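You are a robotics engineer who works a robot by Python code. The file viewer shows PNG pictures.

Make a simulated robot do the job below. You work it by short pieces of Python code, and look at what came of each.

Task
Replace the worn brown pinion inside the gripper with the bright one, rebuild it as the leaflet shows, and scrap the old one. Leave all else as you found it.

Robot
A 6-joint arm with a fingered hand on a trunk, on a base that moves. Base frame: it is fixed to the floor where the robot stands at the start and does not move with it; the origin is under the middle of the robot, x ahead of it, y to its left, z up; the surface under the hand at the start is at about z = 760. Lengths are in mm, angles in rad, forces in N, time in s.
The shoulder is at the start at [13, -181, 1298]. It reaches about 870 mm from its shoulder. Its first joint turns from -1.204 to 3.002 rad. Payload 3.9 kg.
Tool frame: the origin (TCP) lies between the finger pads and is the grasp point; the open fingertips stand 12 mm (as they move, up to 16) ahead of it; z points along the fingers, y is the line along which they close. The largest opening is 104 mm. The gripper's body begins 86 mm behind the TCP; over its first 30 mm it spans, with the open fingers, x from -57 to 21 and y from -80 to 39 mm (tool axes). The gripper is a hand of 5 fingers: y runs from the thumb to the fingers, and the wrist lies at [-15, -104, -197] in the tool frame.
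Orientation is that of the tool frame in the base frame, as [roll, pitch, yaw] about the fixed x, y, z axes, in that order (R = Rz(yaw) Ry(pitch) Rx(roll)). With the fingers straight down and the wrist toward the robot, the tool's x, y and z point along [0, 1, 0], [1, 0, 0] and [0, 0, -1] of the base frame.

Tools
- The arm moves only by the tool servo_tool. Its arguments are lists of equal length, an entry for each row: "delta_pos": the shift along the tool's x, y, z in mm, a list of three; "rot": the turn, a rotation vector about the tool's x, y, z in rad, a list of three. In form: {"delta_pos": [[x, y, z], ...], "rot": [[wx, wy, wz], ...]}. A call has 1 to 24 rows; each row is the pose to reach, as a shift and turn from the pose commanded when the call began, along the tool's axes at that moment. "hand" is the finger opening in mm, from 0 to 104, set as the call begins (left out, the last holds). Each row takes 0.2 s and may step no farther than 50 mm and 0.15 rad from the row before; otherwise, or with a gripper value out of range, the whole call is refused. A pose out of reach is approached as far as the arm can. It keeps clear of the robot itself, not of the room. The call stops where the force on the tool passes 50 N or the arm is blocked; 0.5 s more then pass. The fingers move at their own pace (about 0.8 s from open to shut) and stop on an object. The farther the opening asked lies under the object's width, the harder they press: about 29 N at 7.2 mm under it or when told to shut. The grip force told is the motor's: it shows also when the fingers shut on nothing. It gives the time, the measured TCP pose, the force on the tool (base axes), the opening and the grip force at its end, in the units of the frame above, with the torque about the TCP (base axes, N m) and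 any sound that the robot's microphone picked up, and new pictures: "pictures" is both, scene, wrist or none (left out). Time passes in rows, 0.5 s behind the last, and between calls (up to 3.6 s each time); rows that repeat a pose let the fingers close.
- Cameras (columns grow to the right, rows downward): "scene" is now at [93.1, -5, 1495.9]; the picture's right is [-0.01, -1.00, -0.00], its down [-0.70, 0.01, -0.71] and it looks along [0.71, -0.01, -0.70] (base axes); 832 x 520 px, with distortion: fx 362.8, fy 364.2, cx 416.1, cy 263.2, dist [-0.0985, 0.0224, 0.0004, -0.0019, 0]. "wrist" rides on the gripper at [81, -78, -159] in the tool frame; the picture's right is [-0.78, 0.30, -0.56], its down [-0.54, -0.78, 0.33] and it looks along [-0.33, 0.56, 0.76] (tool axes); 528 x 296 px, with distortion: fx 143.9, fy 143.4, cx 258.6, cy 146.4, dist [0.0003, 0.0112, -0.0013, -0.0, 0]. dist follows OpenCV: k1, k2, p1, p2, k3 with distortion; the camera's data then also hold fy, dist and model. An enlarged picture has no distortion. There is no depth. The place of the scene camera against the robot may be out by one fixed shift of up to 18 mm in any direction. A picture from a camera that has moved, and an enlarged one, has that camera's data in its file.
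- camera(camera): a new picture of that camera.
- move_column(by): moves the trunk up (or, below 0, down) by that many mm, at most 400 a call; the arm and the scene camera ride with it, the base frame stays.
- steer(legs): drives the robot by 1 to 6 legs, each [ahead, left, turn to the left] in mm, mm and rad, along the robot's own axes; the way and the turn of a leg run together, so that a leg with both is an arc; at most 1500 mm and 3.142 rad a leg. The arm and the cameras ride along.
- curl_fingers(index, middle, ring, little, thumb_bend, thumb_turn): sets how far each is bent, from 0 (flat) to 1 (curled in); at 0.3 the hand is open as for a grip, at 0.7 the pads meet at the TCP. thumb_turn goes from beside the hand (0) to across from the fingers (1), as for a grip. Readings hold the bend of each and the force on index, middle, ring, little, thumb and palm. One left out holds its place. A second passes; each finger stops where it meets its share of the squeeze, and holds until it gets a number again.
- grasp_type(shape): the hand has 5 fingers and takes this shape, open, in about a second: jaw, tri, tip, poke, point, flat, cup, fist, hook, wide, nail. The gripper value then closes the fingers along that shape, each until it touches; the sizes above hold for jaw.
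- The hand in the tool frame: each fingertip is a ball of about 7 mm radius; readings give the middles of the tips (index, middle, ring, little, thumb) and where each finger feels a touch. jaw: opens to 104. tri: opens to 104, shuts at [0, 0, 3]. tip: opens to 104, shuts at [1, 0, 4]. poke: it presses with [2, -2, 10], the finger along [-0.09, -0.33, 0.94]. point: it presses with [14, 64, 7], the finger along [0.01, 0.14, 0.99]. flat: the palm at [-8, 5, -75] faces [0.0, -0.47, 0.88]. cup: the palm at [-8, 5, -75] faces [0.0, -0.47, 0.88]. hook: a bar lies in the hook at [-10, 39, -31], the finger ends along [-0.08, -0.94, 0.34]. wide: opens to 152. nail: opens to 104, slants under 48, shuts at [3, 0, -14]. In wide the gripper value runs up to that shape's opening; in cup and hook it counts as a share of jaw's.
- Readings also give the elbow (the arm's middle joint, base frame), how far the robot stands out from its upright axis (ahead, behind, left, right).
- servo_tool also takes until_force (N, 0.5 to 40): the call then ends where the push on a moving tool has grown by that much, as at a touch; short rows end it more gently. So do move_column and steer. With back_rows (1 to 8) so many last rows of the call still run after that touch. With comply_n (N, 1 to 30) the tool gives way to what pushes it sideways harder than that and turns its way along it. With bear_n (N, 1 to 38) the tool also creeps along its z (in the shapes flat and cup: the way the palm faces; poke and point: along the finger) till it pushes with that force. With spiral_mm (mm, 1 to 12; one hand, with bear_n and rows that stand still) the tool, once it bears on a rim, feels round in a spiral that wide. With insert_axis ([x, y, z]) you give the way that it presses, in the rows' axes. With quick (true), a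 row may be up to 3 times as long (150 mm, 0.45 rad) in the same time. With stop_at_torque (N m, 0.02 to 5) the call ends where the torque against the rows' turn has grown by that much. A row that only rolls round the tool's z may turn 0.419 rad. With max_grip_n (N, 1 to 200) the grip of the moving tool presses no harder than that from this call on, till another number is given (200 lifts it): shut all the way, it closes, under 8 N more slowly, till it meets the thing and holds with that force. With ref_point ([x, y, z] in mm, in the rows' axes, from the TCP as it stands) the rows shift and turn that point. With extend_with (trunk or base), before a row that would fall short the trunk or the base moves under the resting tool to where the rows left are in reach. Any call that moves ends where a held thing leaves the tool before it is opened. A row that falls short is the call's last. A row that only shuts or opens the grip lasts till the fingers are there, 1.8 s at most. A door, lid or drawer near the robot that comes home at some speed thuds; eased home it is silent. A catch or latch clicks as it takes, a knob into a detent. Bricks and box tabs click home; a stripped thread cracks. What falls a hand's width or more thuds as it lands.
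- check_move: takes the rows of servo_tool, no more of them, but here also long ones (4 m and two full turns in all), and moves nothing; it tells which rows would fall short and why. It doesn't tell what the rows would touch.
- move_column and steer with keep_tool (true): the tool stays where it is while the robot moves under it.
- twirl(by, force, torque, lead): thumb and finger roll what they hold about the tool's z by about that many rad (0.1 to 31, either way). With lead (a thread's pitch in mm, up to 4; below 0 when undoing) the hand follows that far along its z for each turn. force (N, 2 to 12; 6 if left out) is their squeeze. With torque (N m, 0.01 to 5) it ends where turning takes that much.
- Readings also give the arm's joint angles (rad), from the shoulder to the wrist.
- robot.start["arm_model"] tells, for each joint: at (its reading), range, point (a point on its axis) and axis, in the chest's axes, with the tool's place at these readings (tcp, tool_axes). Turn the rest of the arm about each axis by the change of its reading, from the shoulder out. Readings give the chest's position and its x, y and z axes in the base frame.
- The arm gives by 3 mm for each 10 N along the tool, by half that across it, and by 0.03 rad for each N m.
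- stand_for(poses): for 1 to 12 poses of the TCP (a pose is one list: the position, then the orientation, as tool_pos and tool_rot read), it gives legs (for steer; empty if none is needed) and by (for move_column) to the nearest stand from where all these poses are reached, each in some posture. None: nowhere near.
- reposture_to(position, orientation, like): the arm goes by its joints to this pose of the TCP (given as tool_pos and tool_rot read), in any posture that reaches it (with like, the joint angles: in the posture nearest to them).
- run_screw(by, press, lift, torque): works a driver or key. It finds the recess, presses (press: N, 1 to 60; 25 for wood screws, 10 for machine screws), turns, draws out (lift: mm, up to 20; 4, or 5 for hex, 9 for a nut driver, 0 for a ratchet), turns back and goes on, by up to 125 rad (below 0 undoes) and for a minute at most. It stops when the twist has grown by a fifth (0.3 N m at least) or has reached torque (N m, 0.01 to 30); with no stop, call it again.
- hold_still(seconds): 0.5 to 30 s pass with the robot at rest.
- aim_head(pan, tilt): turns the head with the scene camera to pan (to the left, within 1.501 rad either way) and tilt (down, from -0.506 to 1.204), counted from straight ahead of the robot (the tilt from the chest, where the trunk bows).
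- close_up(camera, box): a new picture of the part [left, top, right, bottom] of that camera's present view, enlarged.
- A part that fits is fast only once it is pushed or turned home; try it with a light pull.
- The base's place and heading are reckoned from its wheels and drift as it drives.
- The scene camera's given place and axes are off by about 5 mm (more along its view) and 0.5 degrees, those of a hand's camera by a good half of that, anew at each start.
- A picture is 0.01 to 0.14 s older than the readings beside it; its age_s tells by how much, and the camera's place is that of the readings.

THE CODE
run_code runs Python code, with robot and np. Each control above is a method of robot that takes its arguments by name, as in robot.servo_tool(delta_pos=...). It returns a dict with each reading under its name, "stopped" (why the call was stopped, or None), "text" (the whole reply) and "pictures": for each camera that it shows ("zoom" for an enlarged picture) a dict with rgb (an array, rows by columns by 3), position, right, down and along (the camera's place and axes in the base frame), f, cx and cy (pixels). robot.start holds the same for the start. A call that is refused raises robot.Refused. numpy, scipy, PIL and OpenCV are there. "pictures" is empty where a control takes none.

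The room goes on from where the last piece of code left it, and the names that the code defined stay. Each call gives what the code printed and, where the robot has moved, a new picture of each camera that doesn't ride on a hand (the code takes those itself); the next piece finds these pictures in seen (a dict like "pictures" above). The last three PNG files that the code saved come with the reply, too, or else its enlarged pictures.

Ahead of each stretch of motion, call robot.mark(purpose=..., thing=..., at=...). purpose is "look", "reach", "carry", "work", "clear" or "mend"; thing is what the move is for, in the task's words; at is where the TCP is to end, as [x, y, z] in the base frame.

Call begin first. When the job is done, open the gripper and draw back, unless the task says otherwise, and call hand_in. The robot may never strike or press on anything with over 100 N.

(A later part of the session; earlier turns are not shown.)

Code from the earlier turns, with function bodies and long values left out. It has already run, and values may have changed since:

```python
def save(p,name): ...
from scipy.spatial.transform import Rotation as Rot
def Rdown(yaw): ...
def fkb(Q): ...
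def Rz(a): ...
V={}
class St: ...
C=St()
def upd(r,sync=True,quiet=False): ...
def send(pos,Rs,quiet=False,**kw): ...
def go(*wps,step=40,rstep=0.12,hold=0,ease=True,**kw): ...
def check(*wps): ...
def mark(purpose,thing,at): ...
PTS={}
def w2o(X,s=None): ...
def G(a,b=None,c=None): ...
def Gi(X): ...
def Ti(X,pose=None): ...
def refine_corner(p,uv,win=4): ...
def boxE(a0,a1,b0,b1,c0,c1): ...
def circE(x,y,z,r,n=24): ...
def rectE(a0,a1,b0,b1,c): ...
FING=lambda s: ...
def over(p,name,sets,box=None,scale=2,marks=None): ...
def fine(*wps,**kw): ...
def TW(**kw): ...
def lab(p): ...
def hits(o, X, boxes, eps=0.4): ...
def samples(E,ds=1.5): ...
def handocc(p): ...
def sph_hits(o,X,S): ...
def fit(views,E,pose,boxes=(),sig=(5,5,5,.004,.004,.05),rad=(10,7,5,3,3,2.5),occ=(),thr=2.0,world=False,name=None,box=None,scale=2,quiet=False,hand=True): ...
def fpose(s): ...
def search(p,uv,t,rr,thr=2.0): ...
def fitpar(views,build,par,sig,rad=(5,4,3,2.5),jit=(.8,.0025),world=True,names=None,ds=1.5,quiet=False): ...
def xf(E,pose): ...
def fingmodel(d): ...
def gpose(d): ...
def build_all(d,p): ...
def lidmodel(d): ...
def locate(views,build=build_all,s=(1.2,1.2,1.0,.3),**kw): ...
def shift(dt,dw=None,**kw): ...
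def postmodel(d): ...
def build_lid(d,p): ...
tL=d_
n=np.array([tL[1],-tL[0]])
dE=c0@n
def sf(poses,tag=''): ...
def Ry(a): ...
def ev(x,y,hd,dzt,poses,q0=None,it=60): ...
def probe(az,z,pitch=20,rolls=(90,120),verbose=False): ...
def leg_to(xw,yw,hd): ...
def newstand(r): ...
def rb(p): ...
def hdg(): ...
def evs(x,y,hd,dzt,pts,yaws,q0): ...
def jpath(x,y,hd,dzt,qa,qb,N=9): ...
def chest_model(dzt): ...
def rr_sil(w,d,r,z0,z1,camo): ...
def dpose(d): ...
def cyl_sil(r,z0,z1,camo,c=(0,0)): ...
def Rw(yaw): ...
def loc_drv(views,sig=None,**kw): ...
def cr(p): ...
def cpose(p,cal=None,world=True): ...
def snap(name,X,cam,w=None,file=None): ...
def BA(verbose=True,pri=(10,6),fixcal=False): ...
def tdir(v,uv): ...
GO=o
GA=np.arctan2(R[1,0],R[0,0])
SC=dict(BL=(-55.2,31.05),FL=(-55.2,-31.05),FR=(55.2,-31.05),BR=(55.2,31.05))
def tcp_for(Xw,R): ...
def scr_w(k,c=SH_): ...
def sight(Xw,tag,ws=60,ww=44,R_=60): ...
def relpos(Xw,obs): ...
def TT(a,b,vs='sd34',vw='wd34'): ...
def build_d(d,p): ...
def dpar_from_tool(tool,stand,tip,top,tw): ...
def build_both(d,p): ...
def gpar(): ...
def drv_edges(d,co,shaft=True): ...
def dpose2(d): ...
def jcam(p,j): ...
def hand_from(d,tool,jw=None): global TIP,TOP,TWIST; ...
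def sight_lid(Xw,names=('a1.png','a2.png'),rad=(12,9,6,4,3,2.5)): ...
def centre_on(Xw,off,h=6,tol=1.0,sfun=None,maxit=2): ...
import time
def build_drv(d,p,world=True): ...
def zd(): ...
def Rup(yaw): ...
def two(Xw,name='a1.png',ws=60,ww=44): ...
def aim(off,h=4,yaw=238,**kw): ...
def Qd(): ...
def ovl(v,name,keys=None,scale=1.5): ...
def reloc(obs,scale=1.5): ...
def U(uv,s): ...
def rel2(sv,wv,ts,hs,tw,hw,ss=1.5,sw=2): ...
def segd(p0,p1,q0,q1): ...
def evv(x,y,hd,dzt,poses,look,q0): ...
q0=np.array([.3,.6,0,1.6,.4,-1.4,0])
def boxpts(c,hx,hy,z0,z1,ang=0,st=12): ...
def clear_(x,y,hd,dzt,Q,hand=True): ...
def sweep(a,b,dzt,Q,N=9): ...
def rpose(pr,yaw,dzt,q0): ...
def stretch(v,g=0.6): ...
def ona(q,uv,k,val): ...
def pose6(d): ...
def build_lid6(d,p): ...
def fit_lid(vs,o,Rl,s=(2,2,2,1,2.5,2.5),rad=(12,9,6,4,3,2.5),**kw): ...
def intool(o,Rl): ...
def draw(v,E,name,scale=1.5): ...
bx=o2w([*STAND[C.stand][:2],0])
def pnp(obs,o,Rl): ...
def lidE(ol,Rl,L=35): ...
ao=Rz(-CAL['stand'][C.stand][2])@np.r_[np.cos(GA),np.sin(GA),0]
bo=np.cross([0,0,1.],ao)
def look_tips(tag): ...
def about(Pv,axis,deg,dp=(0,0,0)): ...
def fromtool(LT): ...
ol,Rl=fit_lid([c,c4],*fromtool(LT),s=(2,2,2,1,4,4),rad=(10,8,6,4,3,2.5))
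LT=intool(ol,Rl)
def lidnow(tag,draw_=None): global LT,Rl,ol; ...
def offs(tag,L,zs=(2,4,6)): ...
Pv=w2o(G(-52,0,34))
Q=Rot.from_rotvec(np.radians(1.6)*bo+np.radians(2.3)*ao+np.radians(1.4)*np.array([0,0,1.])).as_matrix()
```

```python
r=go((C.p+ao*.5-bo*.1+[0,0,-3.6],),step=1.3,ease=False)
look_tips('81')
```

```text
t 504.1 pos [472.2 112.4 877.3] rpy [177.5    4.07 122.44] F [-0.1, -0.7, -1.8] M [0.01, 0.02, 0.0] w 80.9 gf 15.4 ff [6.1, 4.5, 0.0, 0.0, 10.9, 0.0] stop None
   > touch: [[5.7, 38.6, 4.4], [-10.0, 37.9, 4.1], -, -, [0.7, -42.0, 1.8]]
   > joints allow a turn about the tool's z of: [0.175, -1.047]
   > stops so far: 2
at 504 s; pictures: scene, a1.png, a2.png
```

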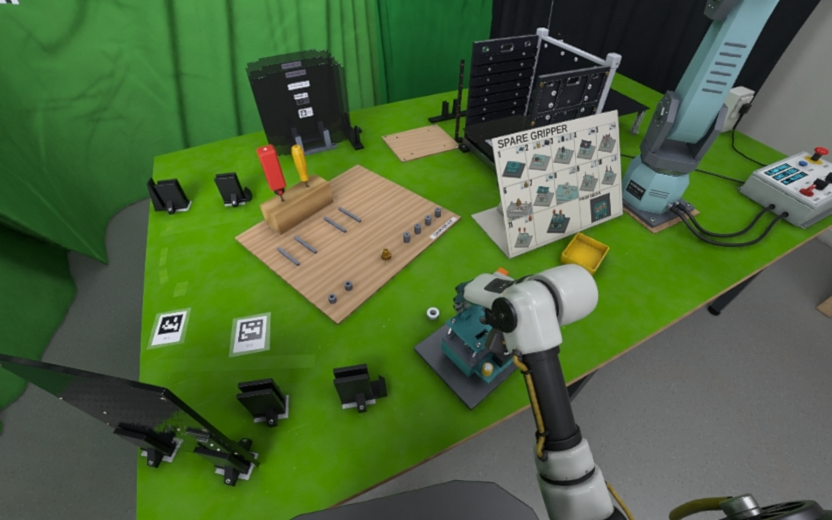

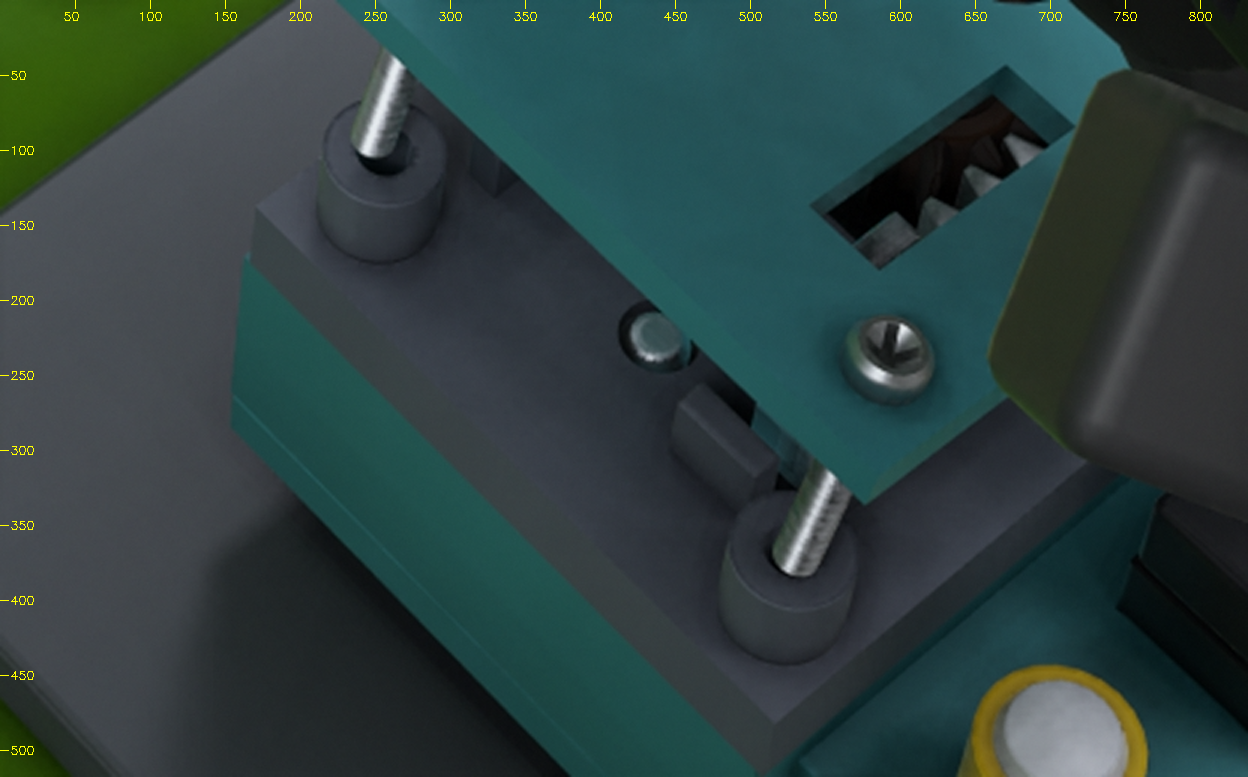

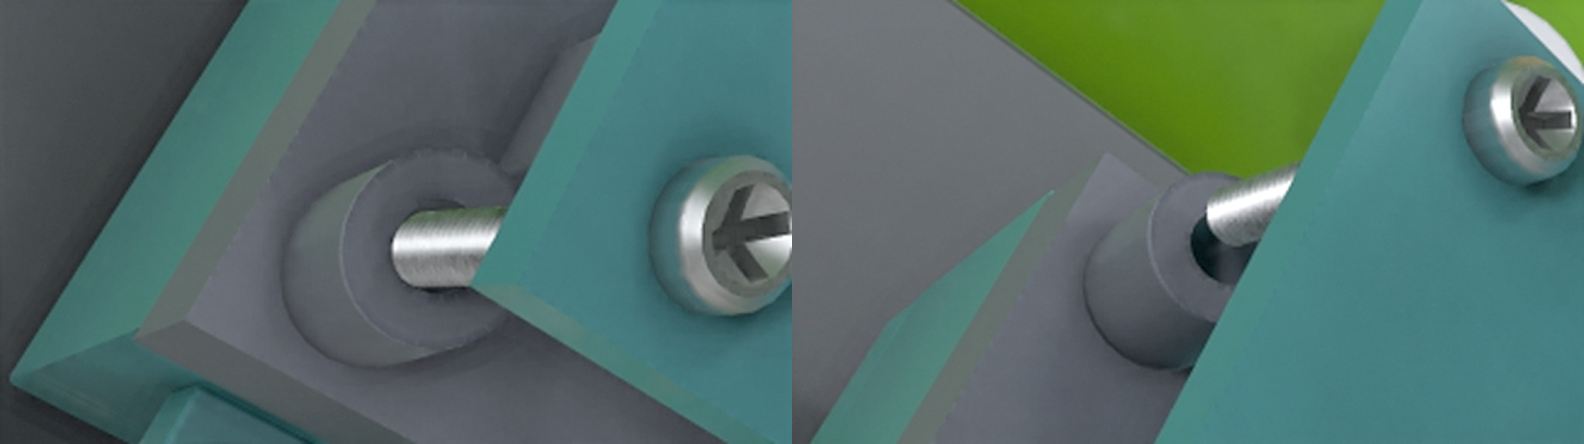

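```python
p1=C.p+ao*.7+bo*.6+[0,0,.3]
r=send([p1,p1,p1+[0,0,-1.0],p1+[0,0,-2.0]],[C.R]*4)
look_tips('82')
```

```text
t 505.6 pos [473.6 113.  876.9] rpy [177.5    4.13 122.44] F [-0.6, -0.5, -0.2] M [-0.07, -0.05, -0.01] w 76.3 gf 15.4 ff [6.4, 3.6, 0.1, 0.1, 9.3, 0.0] stop None
   > touch: [[6.0, 37.6, 3.8], [-12.1, 38.5, 9.2], -, -, [0.7, -42.1, 4.5]]
   > joints allow a turn about the tool's z of: [0.175, -1.047]
   > stops so far: 2
at 506 s; pictures: scene, a1.png, a2.png
```

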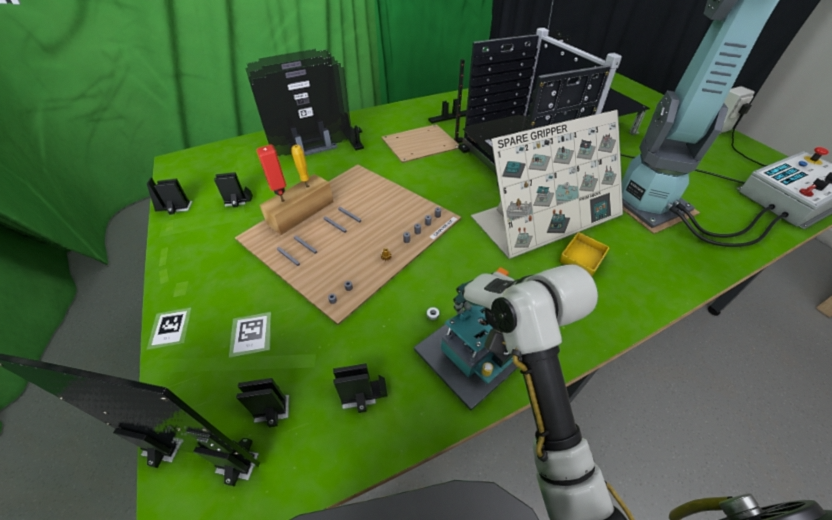

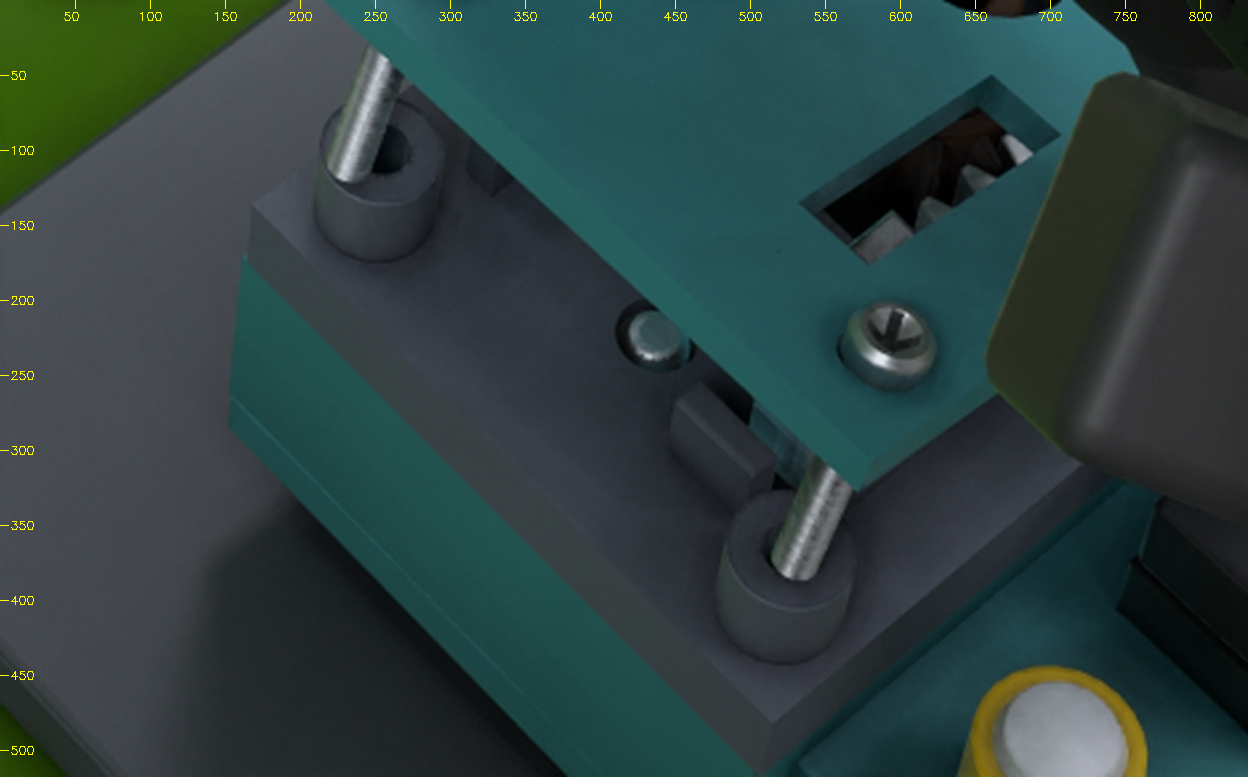

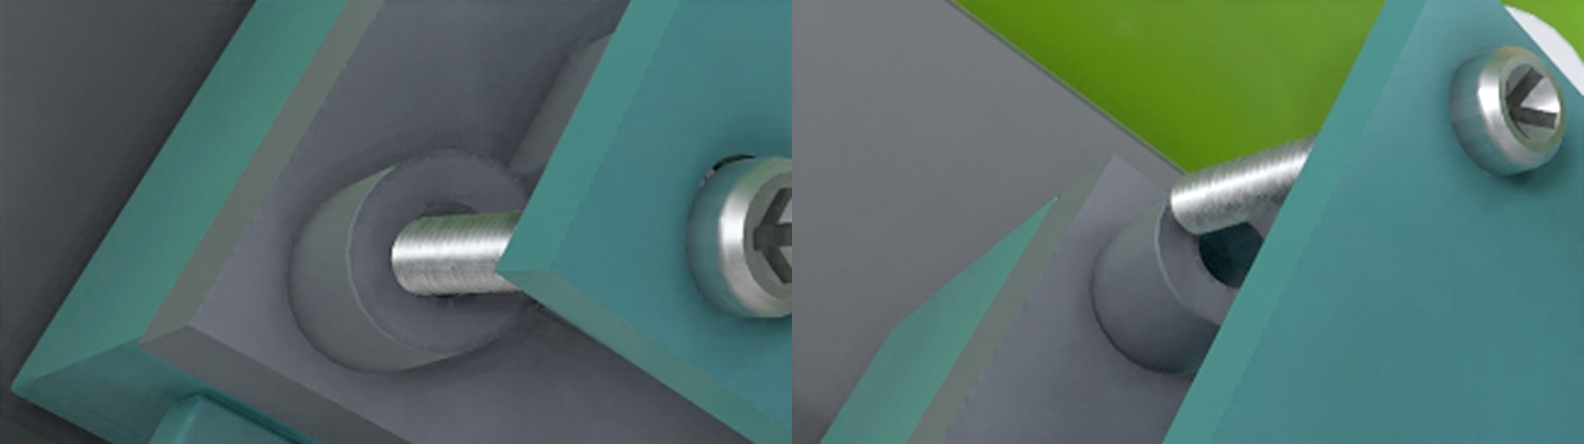

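```python
print(C.r['fingertips'])
Q=Rot.from_rotvec([0,np.radians(-7),0]).as_matrix()
LT0=LT; LT=(LT[0]+[0,0,4],Q@LT[1]); print(LT)
lidnow('83'); draw(V['w83'],lidE(ol,Rl),'a1.png',2.4)
a=snap('s83',w2o(G(0,0,20)),'scene',w=139); save(a,'a2.png')
```

```text
[[6.5, 41.0, 3.3], [-10.8, 38.4, 3.2], [-28.2, 36.1, -0.8], [-42.3, 41.3, -11.6], [-0.3, -44.3, 4.3]]
(array([-16.4 ,  -1.85,   7.53]), array([[-1.  , -0.03, -0.06],
       [-0.03,  1.  , -0.  ],
       [ 0.06,  0.  , -1.  ]]))
n [246, 187] med 0.43 x=469.69(0.51) y=108.52(0.17) z=871.91(0.54) yaw=-57.97(0.19) rx=7.95(0.47) ry=5.00(0.65)
tilt in hand 13.4 [-16.05  -1.97   6.08] {'BL': [-48.1, 32.9, 28.6], 'FL': [-48.8, -29.2, 28.6], 'FR': [60.1, -30.6, 10.6], 'BR': [60.9, 31.5, 10.6]}
at 506 s; pictures: a1.png, a2.png
```

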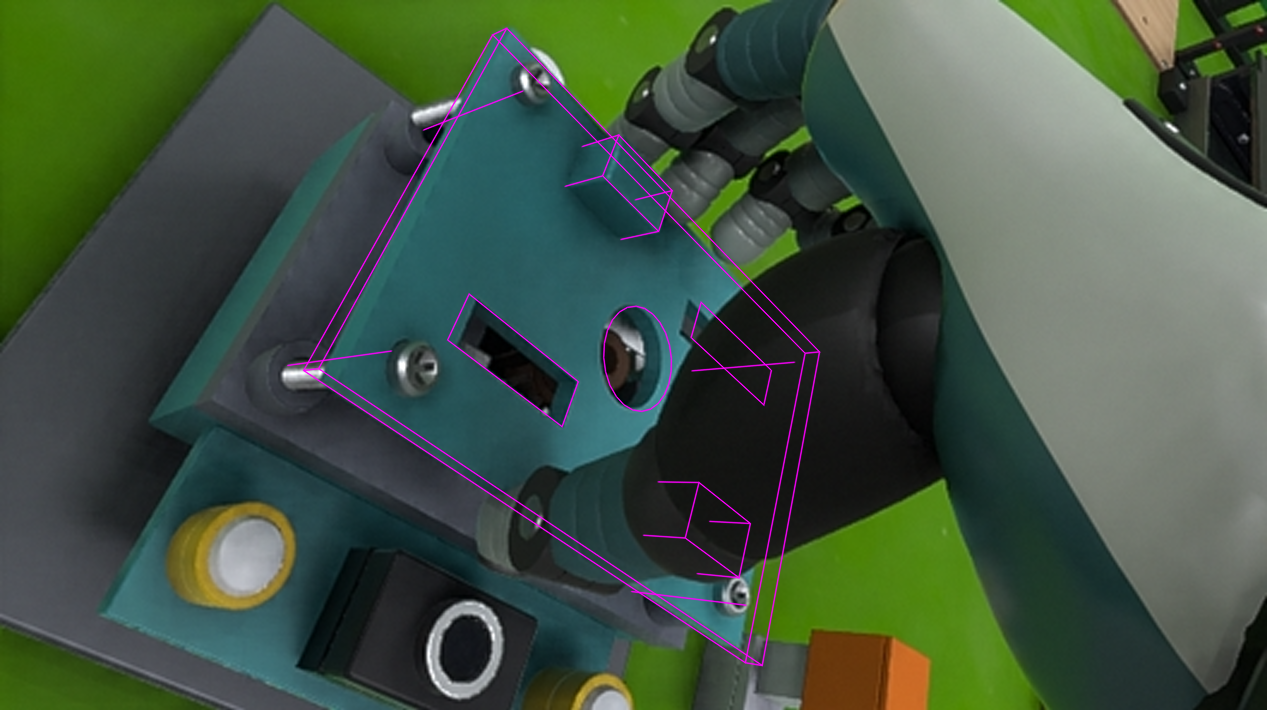

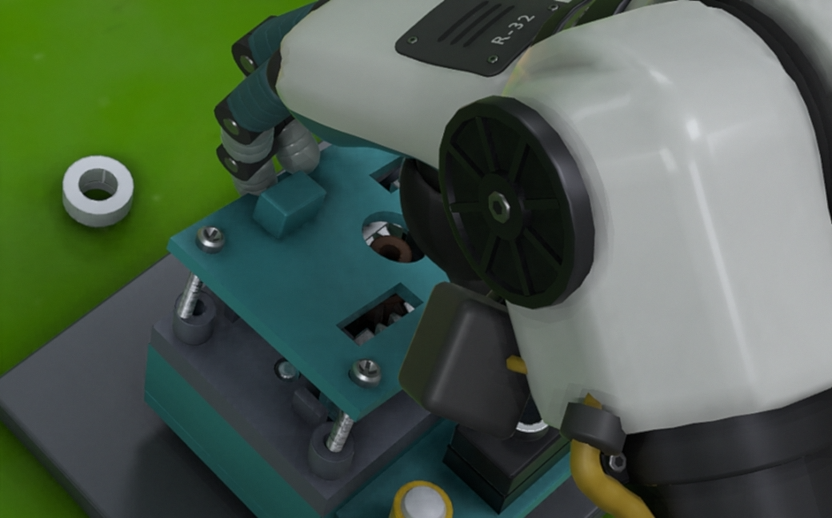

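```python
Q=Rot.from_rotvec([0,np.radians(7),0]).as_matrix()
best=None
for dq in (3,6,9):
    Q=Rot.from_rotvec([0,np.radians(dq),0]).as_matrix(); L1=(np.array([1,0,4.])+Q@(LT[0]-[1,0,4]),Q@LT[1])
    o_,R_=fit_lid([V['w83'],V['w83b']],*fromtool(L1),s=(2,2,2,1,3,3),rad=(5,4,3,2.5)); L2=intool(o_,R_); print(dq,np.degrees(np.arcsin(L2[1][2,0])),L2[0],{k:Gi(o_+R_@[*SC[k],0]).round(1).tolist() for k in SC})
ol,Rl=o_,R_; draw(V['w83'],lidE(ol,Rl),'a1.png',2.4)
print(C.r['bend'],C.r['joint angles'])
Bw=np.r_[-np.sin(GA),np.cos(GA),0]
for hd in (5,12,20,28):
    ps=[((385,355,870),105),((385,355,930),105),((385,355,870),122),((385,355,870),90)]+[(G(-15,0,25),Rot.from_rotvec(Bw*np.radians(a_)).as_matrix()@Rdown(123)) for a_ in (15,25,32)]
    Q,err,marg,sv,el=ev(bx[0],bx[1],hd,-50,ps,q0); print(hd,err.round(0),marg.round(2),sv.round(0))
```

```text
n [280, 236] med 0.23 x=470.17(0.35) y=108.87(0.15) z=869.75(0.45) yaw=-56.19(0.16) rx=11.52(0.32) ry=8.30(0.30)
3 18.28767236631281 [-15.88  -1.47   8.25] {'BL': [-48.1, 31.8, 30.7], 'FL': [-46.9, -30.3, 31.2], 'FR': [60.1, -28.3, 4.2], 'BR': [58.9, 33.7, 3.6]}
n [280, 237] med 0.23 x=470.20(0.35) y=108.89(0.14) z=869.68(0.44) yaw=-56.17(0.16) rx=11.59(0.32) ry=8.30(0.30)
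6 18.343647138039678 [-15.88  -1.44   8.33] {'BL': [-48.1, 31.8, 30.7], 'FL': [-46.9, -30.2, 31.2], 'FR': [60.1, -28.3, 4.0], 'BR': [58.9, 33.8, 3.5]}
n [280, 237] med 0.22 x=470.22(0.35) y=108.91(0.14) z=869.63(0.43) yaw=-56.15(0.16) rx=11.64(0.31) ry=8.31(0.30)
9 18.391828174577327 [-15.87  -1.41   8.38] {'BL': [-48.1, 31.8, 30.7], 'FL': [-46.9, -30.2, 31.2], 'FR': [60.1, -28.2, 3.9], 'BR': [58.8, 33.9, 3.4]}
[0.44, 0.46, 0.48, 0.45, 0.37, 0.99] [0.063, 0.157, 0.0, 2.199, 0.387, -1.55, -0.354]
5 [174. 209. 425. 159.   0.   0.   0.] [0.   0.   0.   0.   0.41 0.5  0.57] [46. 34. 19. 46. 69. 76. 81.]
12 [180. 134. 559. 352.   0.   0.   0.] [0.   0.   0.   0.   0.33 0.42 0.5 ] [36. 32. 76.  1. 55. 59. 62.]
20 [502. 156. 207. 364.  18.  17.   0.] [0.   0.   0.   0.   0.27 0.36 0.49] [54. 36. 67. 24.  8.  8.  8.]
28 [211. 143. 112. 369.  80. 113.  63.] [0.   0.   0.   0.   0.29 0.   0.  ] [68. 23. 63. 56.  7.  0.  6.]
at 506 s; pictures: a1.png
```

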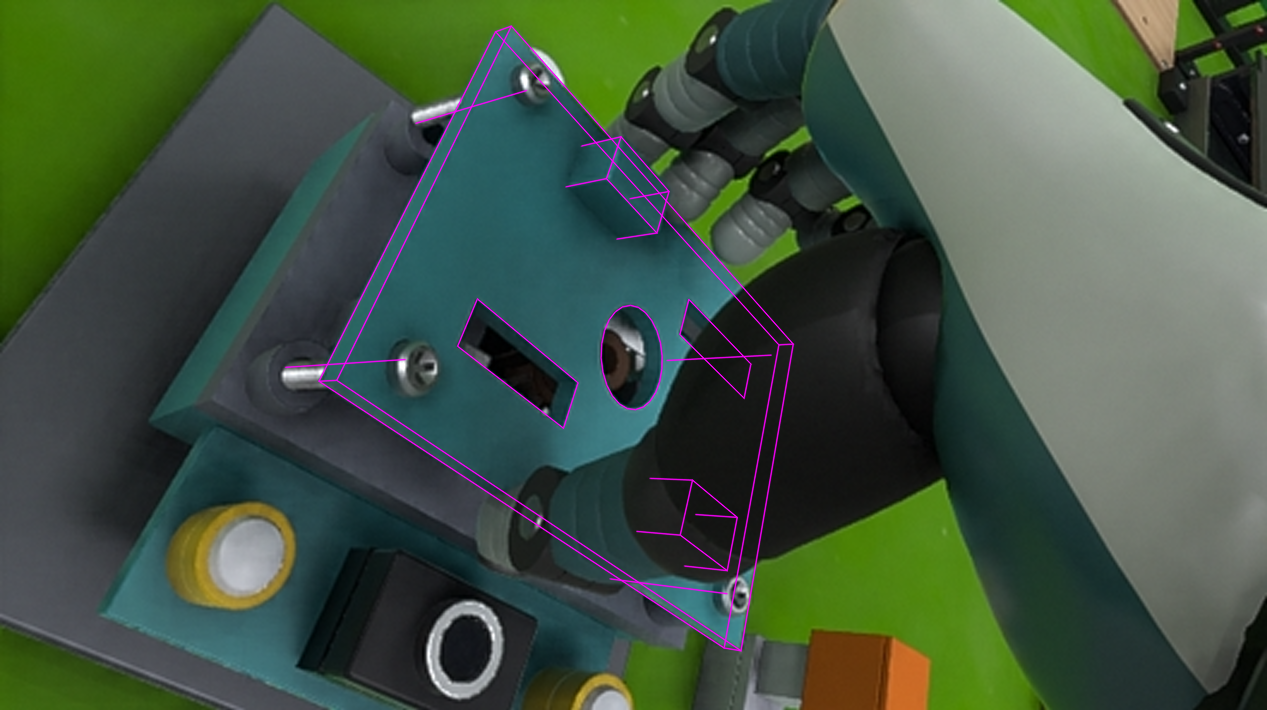

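```python
LT=intool(ol,Rl)
mark('mend','regrip the lid lower on its edge',C.p)
r=robot.curl_fingers(middle=.36,ring=.36,little=.36); upd(r,sync=False); print(r['fingertips'],r['bend'])
lidnow('84','a1.png')
```

```text
t 506.7 pos [473.5 112.8 876.6] rpy [177.45   4.24 122.27] F [-1.3, -0.6, -1.2] M [-0.03, 0.02, -0.09] w 70.0 gf 9.6 ff [9.2, 0.0, 0.0, 0.0, 10.0, 0.1] stop None
   > mean force: [-0.58, -0.16, -0.96]
   > touch: [[6.7, 39.3, 3.7], -, -, -, [-0.1, -41.1, 4.2]]
   > stops so far: 2
[[6.8, 40.8, 3.9], [-10.6, 51.4, 4.1], [-27.5, 50.4, 0.3], [-40.6, 43.5, -13.4], [-0.3, -44.3, 4.3]] [0.43, 0.36, 0.37, 0.43, 0.37, 0.99]
n [286, 242] med 0.18 x=470.33(0.33) y=108.22(0.15) z=869.17(0.48) yaw=-55.96(0.16) rx=11.62(0.35) ry=8.00(0.25)
tilt in hand 18.3 [-16.35  -1.48   8.61] {'BL': [-47.6, 31.3, 30.2], 'FL': [-46.2, -30.7, 30.4], 'FR': [60.9, -28.3, 3.4], 'BR': [59.4, 33.8, 3.3]}
at 507 s; pictures: scene, a1.png
```

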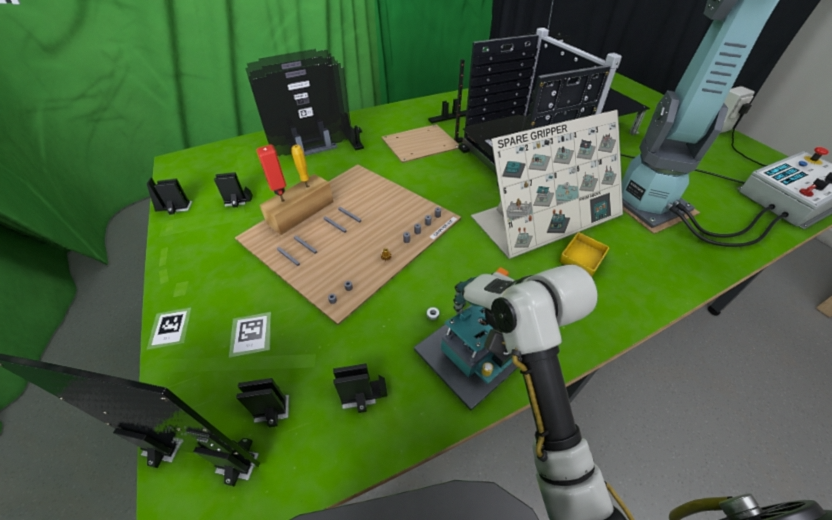

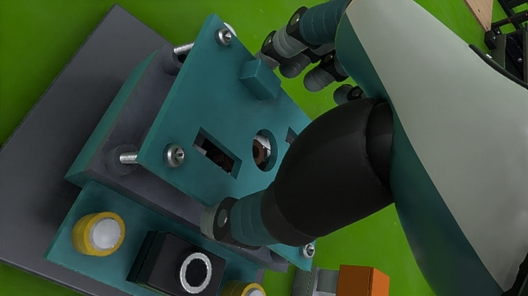

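```python
th=np.array([-.3,-44.3,4.3]); ix=np.array([6.7,41,3.6]); axw=C.R@((ix-th)/np.linalg.norm(ix-th)); Pv=C.p+C.R@((ix+th)/2); print(axw@bo)
wps=[about(Pv,axw,d_) for d_ in np.linspace(0,29,9)[1:]]
t_=check(*wps[1::2])
r=go(*wps,step=10,rstep=.065); print(r['fingertips'],r['joint angles'])
Qh=Rot.from_rotvec(-(ix-th)/np.linalg.norm(ix-th)*np.radians(29)).as_matrix(); m_=(ix+th)/2
LT=(m_+Qh@(LT[0]-m_),Qh@LT[1]); lidnow('85'); draw(V['w85'],lidE(ol,Rl),'a1.png',2.4)
a=snap('s85',w2o(G(0,0,20)),'scene',w=139); save(a,'a2.png')
```

```text
0.993098317599878
every row is in reach
t 509.0 pos [474.3 110.  873.8] rpy [179.85 -25.21 123.07] F [-1.1, -0.9, -0.5] M [-0.04, 0.0, -0.1] w 70.1 gf 9.3 ff [8.7, 0.0, 0.1, 0.0, 10.0, 0.1] stop None
   > touch: [[5.8, 38.8, 4.1], -, -, -, [-0.6, -41.4, 3.7]]
   > joints allow a turn about the tool's z of: [1.396, -1.047]
   > stops so far: 2
[[5.7, 40.8, 4.4], [-10.6, 51.4, 4.1], [-28.1, 50.6, 0.1], [-41.1, 44.4, -12.7], [-0.3, -44.3, 4.3]] [0.148, 0.522, 0.0, 1.972, 1.11, -1.464, -0.051]
n [315, 280] med 0.17 x=470.22(0.10) y=108.87(0.18) z=868.47(0.43) yaw=-56.15(0.14) rx=12.39(0.46) ry=8.15(0.37)
tilt in hand -10.4 [-14.53  -0.19  -0.95] {'BL': [-47.9, 31.8, 30.3], 'FL': [-46.7, -30.3, 30.2], 'FR': [60.0, -28.2, 1.9], 'BR': [58.8, 33.9, 2.1]}
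at 509 s; pictures: scene, a1.png, a2.png
```

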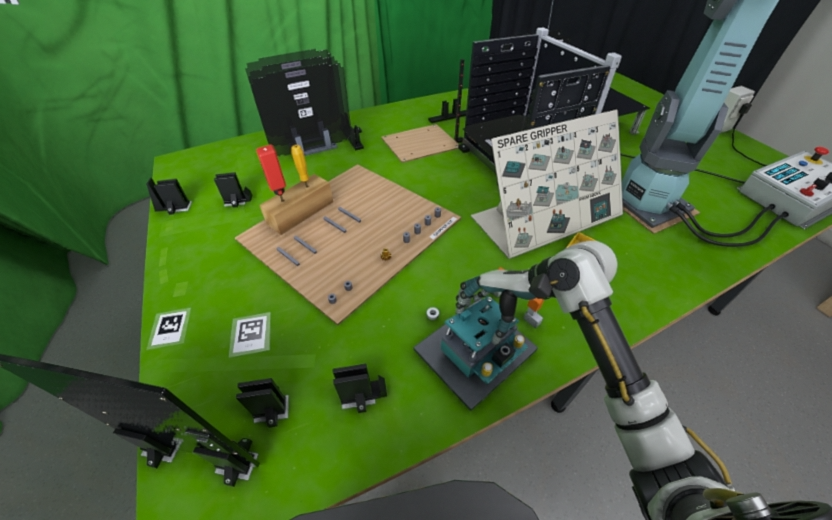

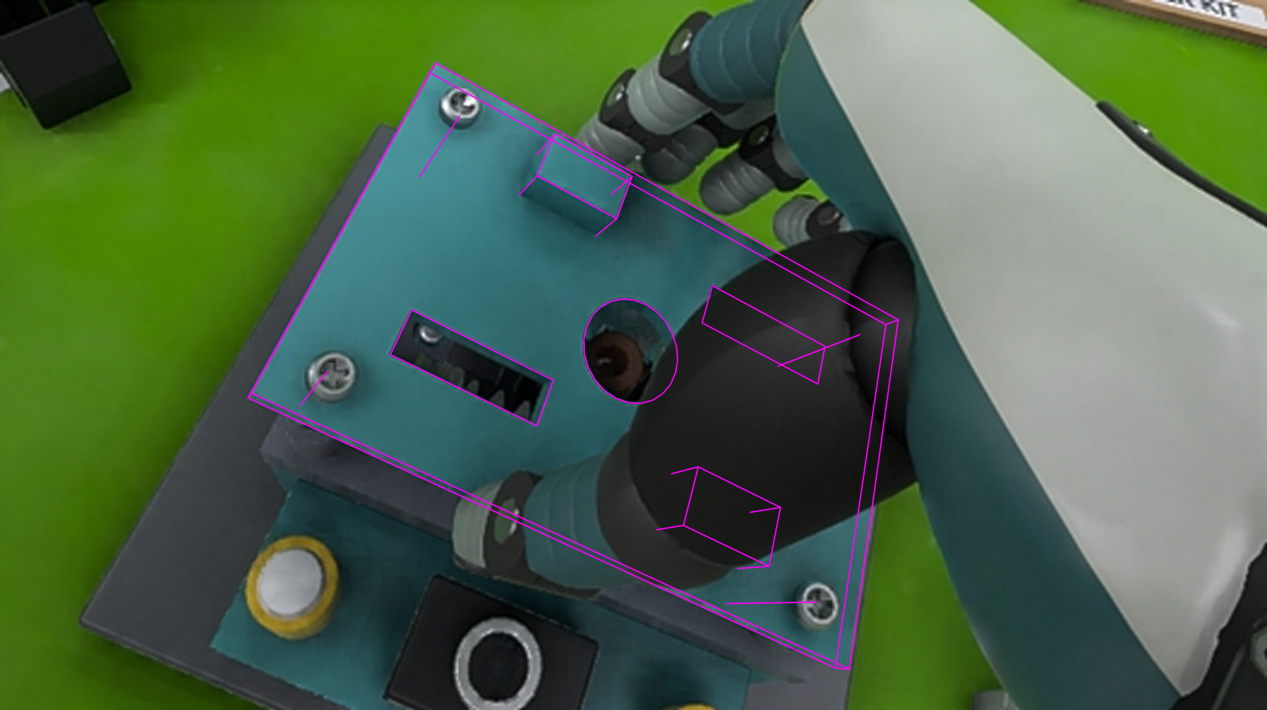

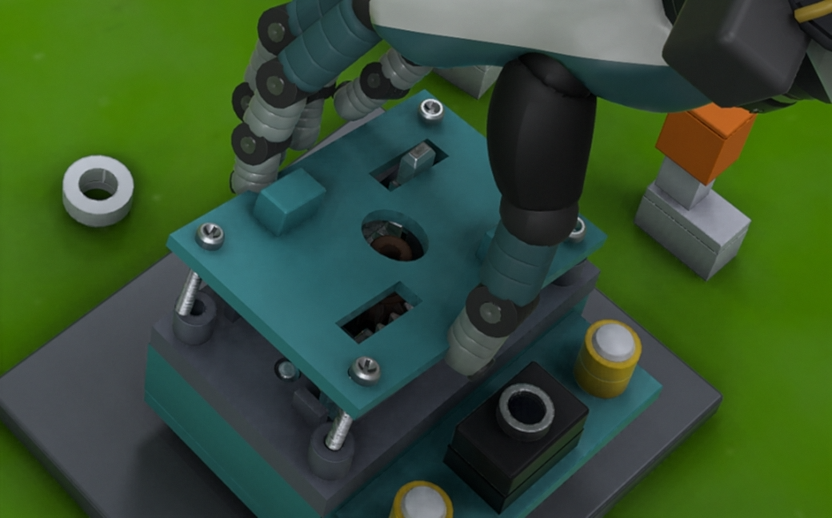

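```python
print(LT)
r=go((C.p,),hold=3,hand=0,max_grip_n=24); print(r['fingertips'])
lidnow('86'); a=snap('s86',w2o(G(0,0,20)),'scene',w=139); save(a,'a2.png'); print(LT)
```

```text
(array([-14.53,  -0.19,  -0.95]), array([[-0.98, -0.01,  0.18],
       [-0.01,  1.  , -0.  ],
       [-0.18, -0.01, -0.98]]))
t 510.4 pos [474.3 110.1 873.7] rpy [179.79 -25.15 123.36] F [-0.2, 0.1, -0.2] M [0.03, -0.02, 0.0] w 76.3 gf 0.0 ff [0.0, 0.1, 0.1, 0.0, 0.0, 0.0] stop None
   > mean force: [-0.12, -0.15, -0.19]
   > joints allow a turn about the tool's z of: [1.396, -1.047]
   > stops so far: 2
[[6.3, 45.3, 3.4], [-11.3, 33.9, 4.0], [-28.3, 33.2, -0.3], [-42.6, 43.2, -12.8], [-0.2, -50.8, 3.8]]
n [179, 144] med 0.33 x=473.63(0.20) y=107.73(0.35) z=866.28(0.87) yaw=-55.82(0.23) rx=11.07(1.11) ry=8.10(1.04)
tilt in hand -11.4 [-18.11   1.82  -0.3 ] {'BL': [-45.6, 33.8, 26.8], 'FL': [-44.0, -28.3, 27.3], 'FR': [63.3, -25.7, 1.1], 'BR': [61.6, 36.4, 0.6]}
(array([-18.11,   1.82,  -0.3 ]), array([[-0.98, -0.01,  0.2 ],
       [-0.01,  1.  ,  0.01],
       [-0.2 ,  0.01, -0.98]]))
at 513 s; pictures: scene, a2.png
```

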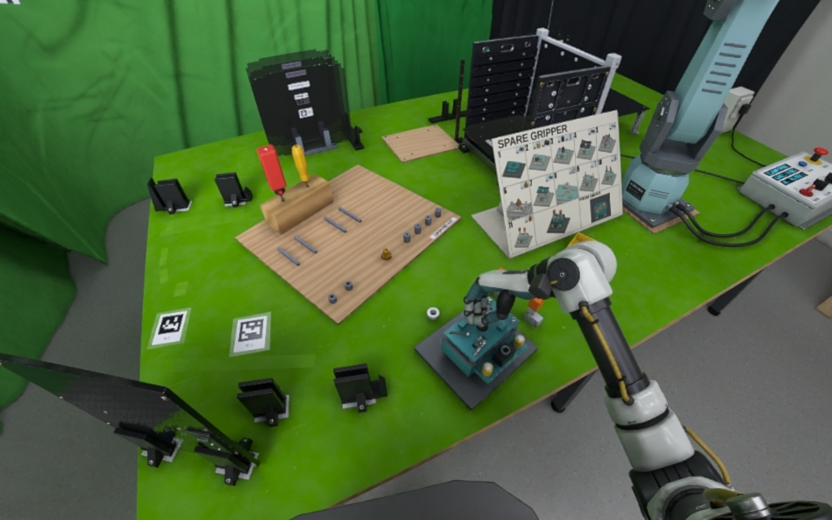

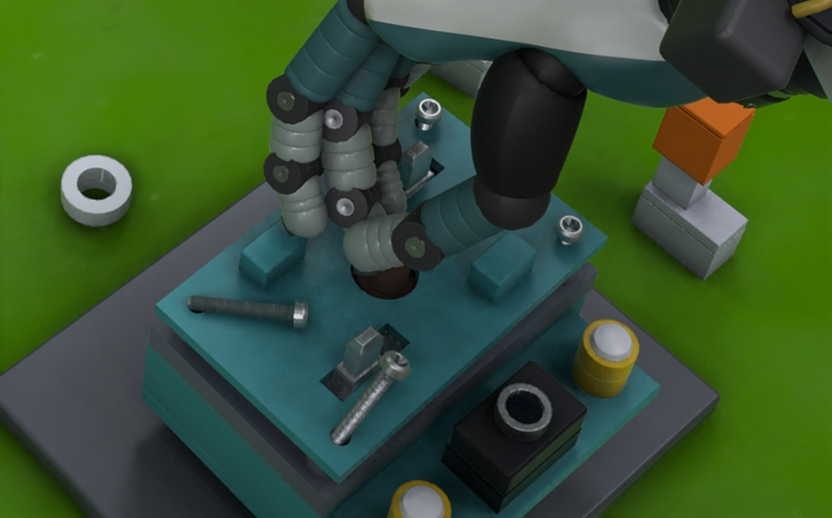

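```python
r=robot.camera(camera='wrist')
a=snap('s87',w2o(G(-35,0,5)),'scene',w=70); c=snap('w87',w2o(G(-35,0,5)),'wrist',w=120); c2=snap('w87b',w2o(G(0,0,5)),'wrist',w=200)
ovl(a,'a1.png',keys=['x']); ovl(c,'a2.png',keys=['x'],scale=2.4)
a2=snap('s87b',w2o(G(0,0,5)),'scene',w=139)
ol,Rl=fit_lid([c,c2],GO,Rz(GA),s=(2,2,2,1,2,2),rad=(10,8,6,4,3,2.5)); print({k:Gi(ol+Rl@[*SC[k],0]).round(1).tolist() for k in SC})
o_,R_=fit_lid([a,a2],GO,Rz(GA),s=(2,2,.3,1,2,2),rad=(10,8,6,4,3,2.5)); print({k:Gi(o_+R_@[*SC[k],0]).round(1).tolist() for k in SC})
draw(c2,lidE(ol,Rl),'a3.png',2.4)
```

```text
n [230, 244] med 0.15 x=467.13(0.17) y=109.88(0.18) z=853.69(0.70) yaw=-55.80(0.21) rx=0.91(0.62) ry=-1.54(0.59)
{'BL': [-52.5, 29.3, 2.2], 'FL': [-50.9, -32.7, 0.3], 'FR': [59.5, -29.9, 0.5], 'BR': [57.9, 32.2, 2.4]}
n [249, 312] med 0.40 x=464.33(0.19) y=111.51(0.11) z=852.41(0.28) yaw=-56.02(0.10) rx=-0.50(0.21) ry=-1.75(0.21)
{'BL': [-55.2, 28.1, -0.6], 'FL': [-53.9, -34.0, -1.9], 'FR': [56.5, -31.6, 0.8], 'BR': [55.1, 30.5, 2.1]}
at 519 s; pictures: a1.png, a2.png, a3.png
```

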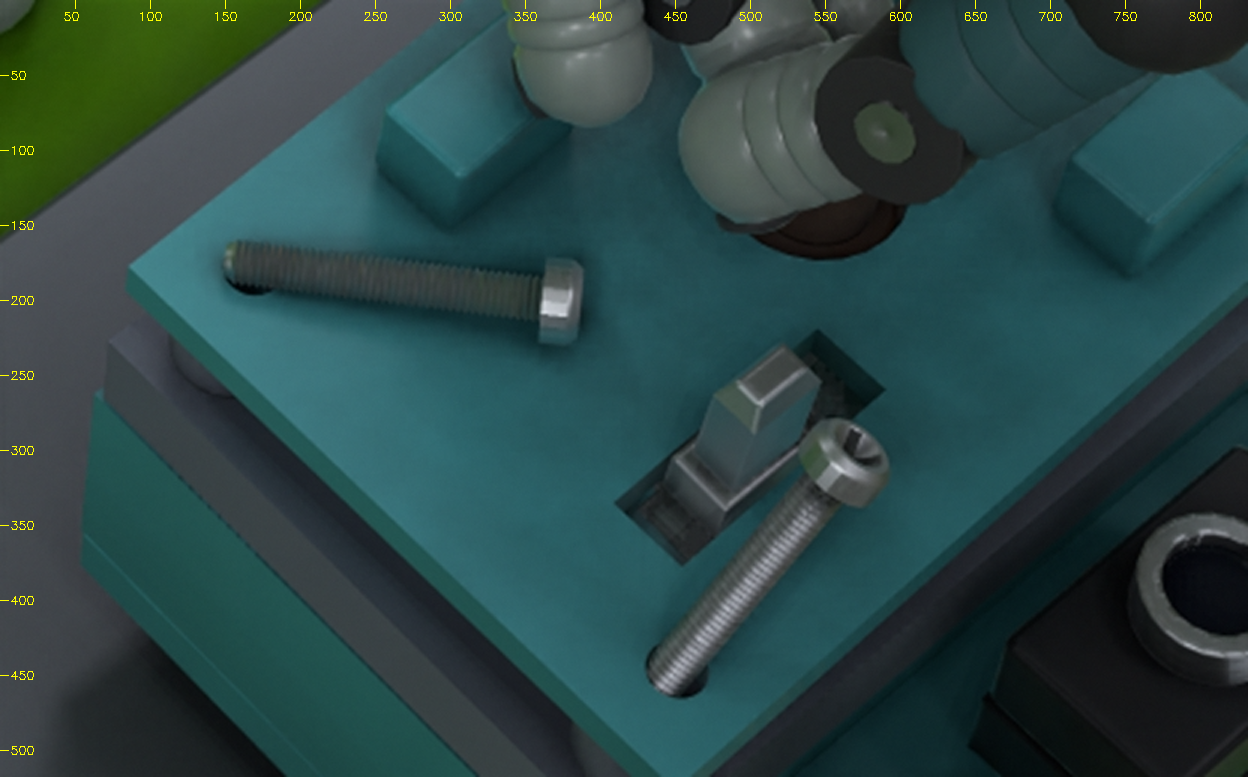

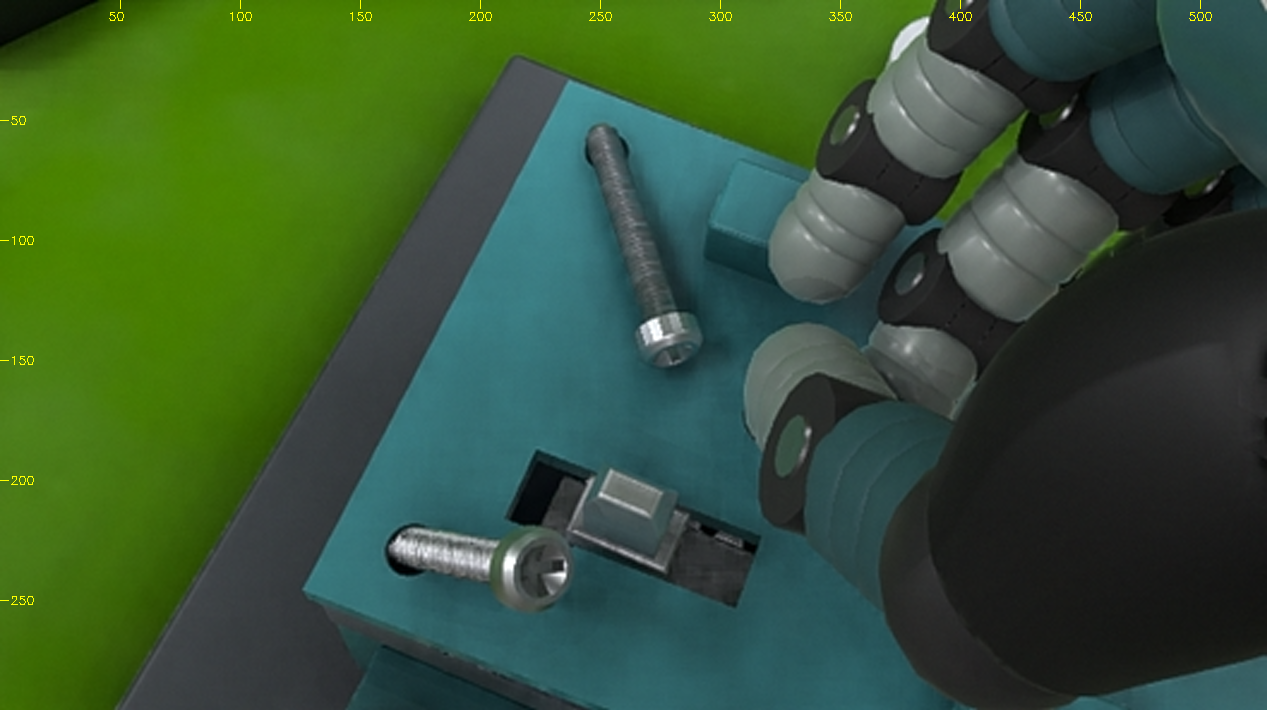

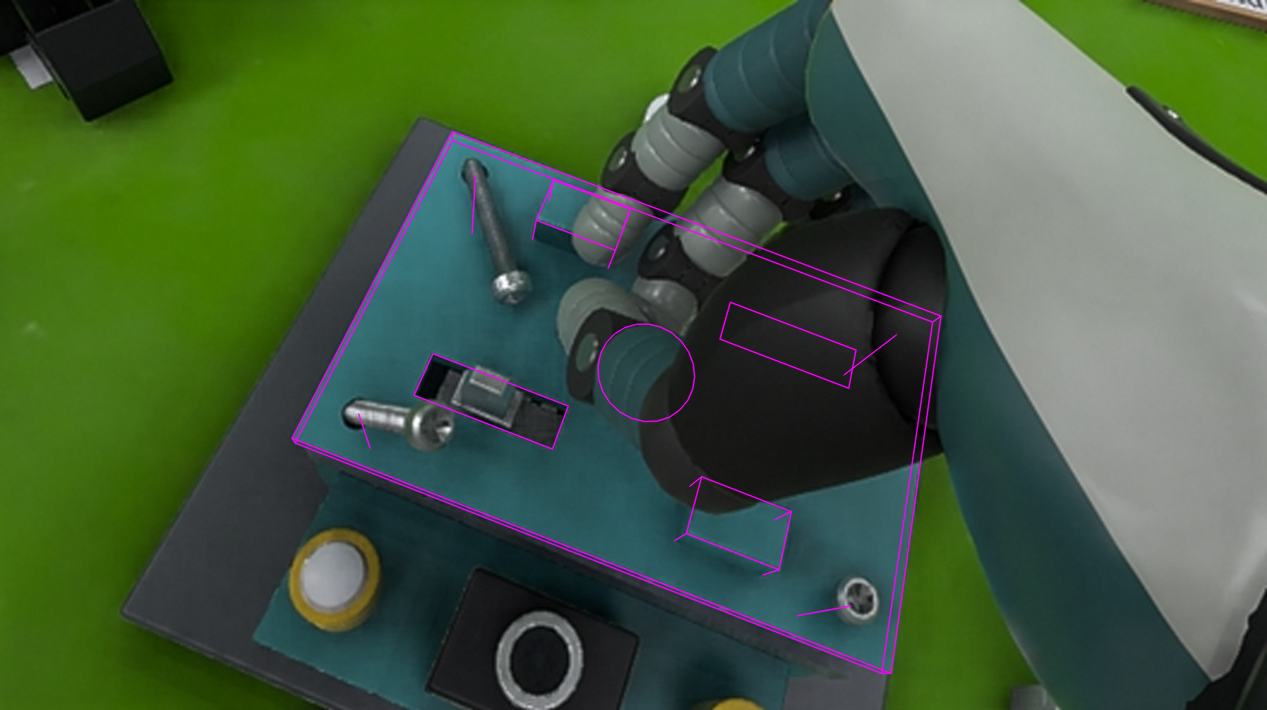

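```python
r=robot.hold_still(seconds=.5); upd(r,sync=False); print(r['fingertips'],r['bend'])
def segd_b(p0,p1,q0,q1):
    t=np.linspace(0,1,20)[None,:,None]; A_=p0[:,None]+t*(p1-p0)[:,None]; d=(q1-q0)[:,None]; s=np.clip(((A_-q0[:,None])*d).sum(2)/np.maximum((d*d).sum(2),1e-6),0,1); return np.linalg.norm(A_-q0[:,None]-s[...,None]*d,axis=2).min(1)
def evv(x,y,hd,dzt,poses,look,q0,it=40):
    h=np.radians(hd); c,Rc_=chest_model(dzt); Rw_=Rz(h)@Rc_; cw=np.array([x,y,0])+Rz(h)@c
    Q,err,marg,sv,el=ev(x,y,hd,dzt,poses,q0,it=it); p,R,ax,pt=fkb(Q); P_=cw+pt@Rw_.T; T_=cw+p@Rw_.T; RT=Rw_@R
    X=np.array(look,float); pan=np.clip((np.arctan2(X[:,1]-y,X[:,0]-x)-h+np.pi)%(2*np.pi)-np.pi,-1.3,1.3)
    cam=cw+(np.array([55,0,199])+65*np.c_[np.cos(pan),np.sin(pan),0*pan])@Rw_.T
    tp=lambda v:T_+RT@np.array(v,float)
    caps=[(P_[:,0],P_[:,1],80),(P_[:,1],P_[:,2],62),(P_[:,2],P_[:,3],60),(P_[:,3],P_[:,4],45),(P_[:,4],P_[:,5],52),(P_[:,5],tp([-15,-20,-105]),42),(tp([-15,-20,-105]),tp([-18,25,-75]),36),(tp([81,-78,-159]),tp([70,-90,-175]),28)]
    vis=np.min([segd_b(cam,X,a_,b_)-r_ for a_,b_,r_ in caps],0)
    return Q,err,marg,sv,vis,P_[:,2]
YS=np.arange(40,261,20)
TG=[G(*SC[k],8) for k in ('BL','FL','FR','BR')]+[PTS[k]+[0,0,14] for k in ('h1','h2','h3','h4')]
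def survey(x,y,hd,dzt,TG=TG):
    ps=[(X+[0,0,dz],yw) for X in TG for yw in YS for dz in (0,40)]; lk=[X-[0,0,10] for X in TG for yw in YS for dz in (0,40)]
    qi=np.array([[.4,.5,0,1.6,.4,-1.4,-np.radians(p_[1]-hd-100)*.8] for p_ in ps])
    Q,err,marg,sv,vis,el=evv(x,y,hd,dzt,ps,lk,qi,it=25); sh=(len(TG),len(YS),2)
    ok=((err<.5)&(marg>.12)&(sv>30)).reshape(sh).all(2); v=vis.reshape(sh).min(2)
    best=np.where(ok,v,-999); return best.max(1),YS[best.argmax(1)],ok.sum(1)
t0=time.time(); out=[]
for v in range(-420,301,80):
  for hd in range(10,101,15):
   for dzt in (30,-50):
    xy=n*(dE-228)+tL*v; b_,yw,cnt=survey(xy[0],xy[1],hd,dzt)
    if (b_[:6]>-900).all(): out.append((v,hd,dzt,b_,yw,cnt))
print(time.time()-t0)
for o_ in out: print(o_[:3],o_[3].round(0),o_[4],o_[5])
```

```text
t 521.7 pos [473.6 112.9 874.6] rpy [179.62 -25.5  123.47] F [-3.3, 5.7, 3.3] M [0.04, 0.02, 0.02] w 12.9 gf 12.3 ff [0.0, 10.8, 3.1, 0.0, 0.0, 0.0] stop None
   > mean force: [-2.45, 5.81, 3.57]
   > touch: [-, [-14.2, -2.8, 5.5], [-23.1, 0.7, 2.4], -, -]
   > stops so far: 2
[[5.1, 14.2, 2.4], [-9.6, -3.2, 1.4], [-28.3, 4.4, 0.6], [-43.4, 41.2, -12.1], [2.3, -5.5, -0.5]] [0.66, 0.73, 0.71, 0.45, 0.65, 1.0]
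11.240355014801025
(-420, 100, -50) [38. 36. 24. 27. 39. 36. 33. 36.] [240 240 260 260 160 160 160 140] [8 8 5 4 3 4 4 4]
(-340, 85, -50) [34. 14. 26. 32. 28. 26. 34. 37.] [240 220 220 220 160 140 140 140] [6 2 4 9 5 4 5 5]
(-340, 100, 30) [32. 27. -6. 19. 20. 22. 26. 24.] [240 240 160 260 160 140 140 140] [9 9 5 5 4 4 3 3]
(-260, 85, 30) [28. 23. 19. 25. 21. 25. 27. 25.] [220 220 220 220 140 140 140 140] [10  5  6 10  4  4  3  3]
(-260, 100, 30) [ 28.  23. -28. -15.  22.  22.  14.   7.] [220 220 100 140 140 140 120 120] [9 9 2 3 6 4 3 3]
(-180, 70, 30) [23. 18. 15. 23. 24. 21. 19. 11.] [220 220 220 200 140 140 140 120] [ 5  3  4 11  4  3  3  2]
(-180, 85, 30) [ 24.  18. -22.  -4.  23.  21.  19.  20.] [220 220  80 140 140 140 140 120] [10  6  3  4  6  5  5  4]
(-100, 55, 30) [  21.   13.   15.   21.   15.    2. -999. -999.] [200 200 200 180 140 120  40  40] [3 1 3 7 3 1 0 0]
(-100, 70, 30) [ 21.  14. -42.   1.  14.  16.  20.  25.] [200 220 100 260 140 120 120 120] [6 2 1 5 5 5 4 3]
(-20, 55, 30) [  19.   10.   -0.   13.   13.   19.   18. -999.] [200 220 240 220 120 120 120  40] [5 2 4 8 4 4 2 0]
(-20, 70, 30) [ 17.  -3. -27. -29.  17.  22.  27.  29.] [180 260  60 100 120 120 120 120] [8 1 2 2 6 6 5 3]
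(60, 55, 30) [  20.   -0.  -36.   -8.   23.   24.    1. -999.] [180 240  80 260 120 120 100  40] [8 2 2 4 5 3 1 0]
at 522 s; pictures: scene
```

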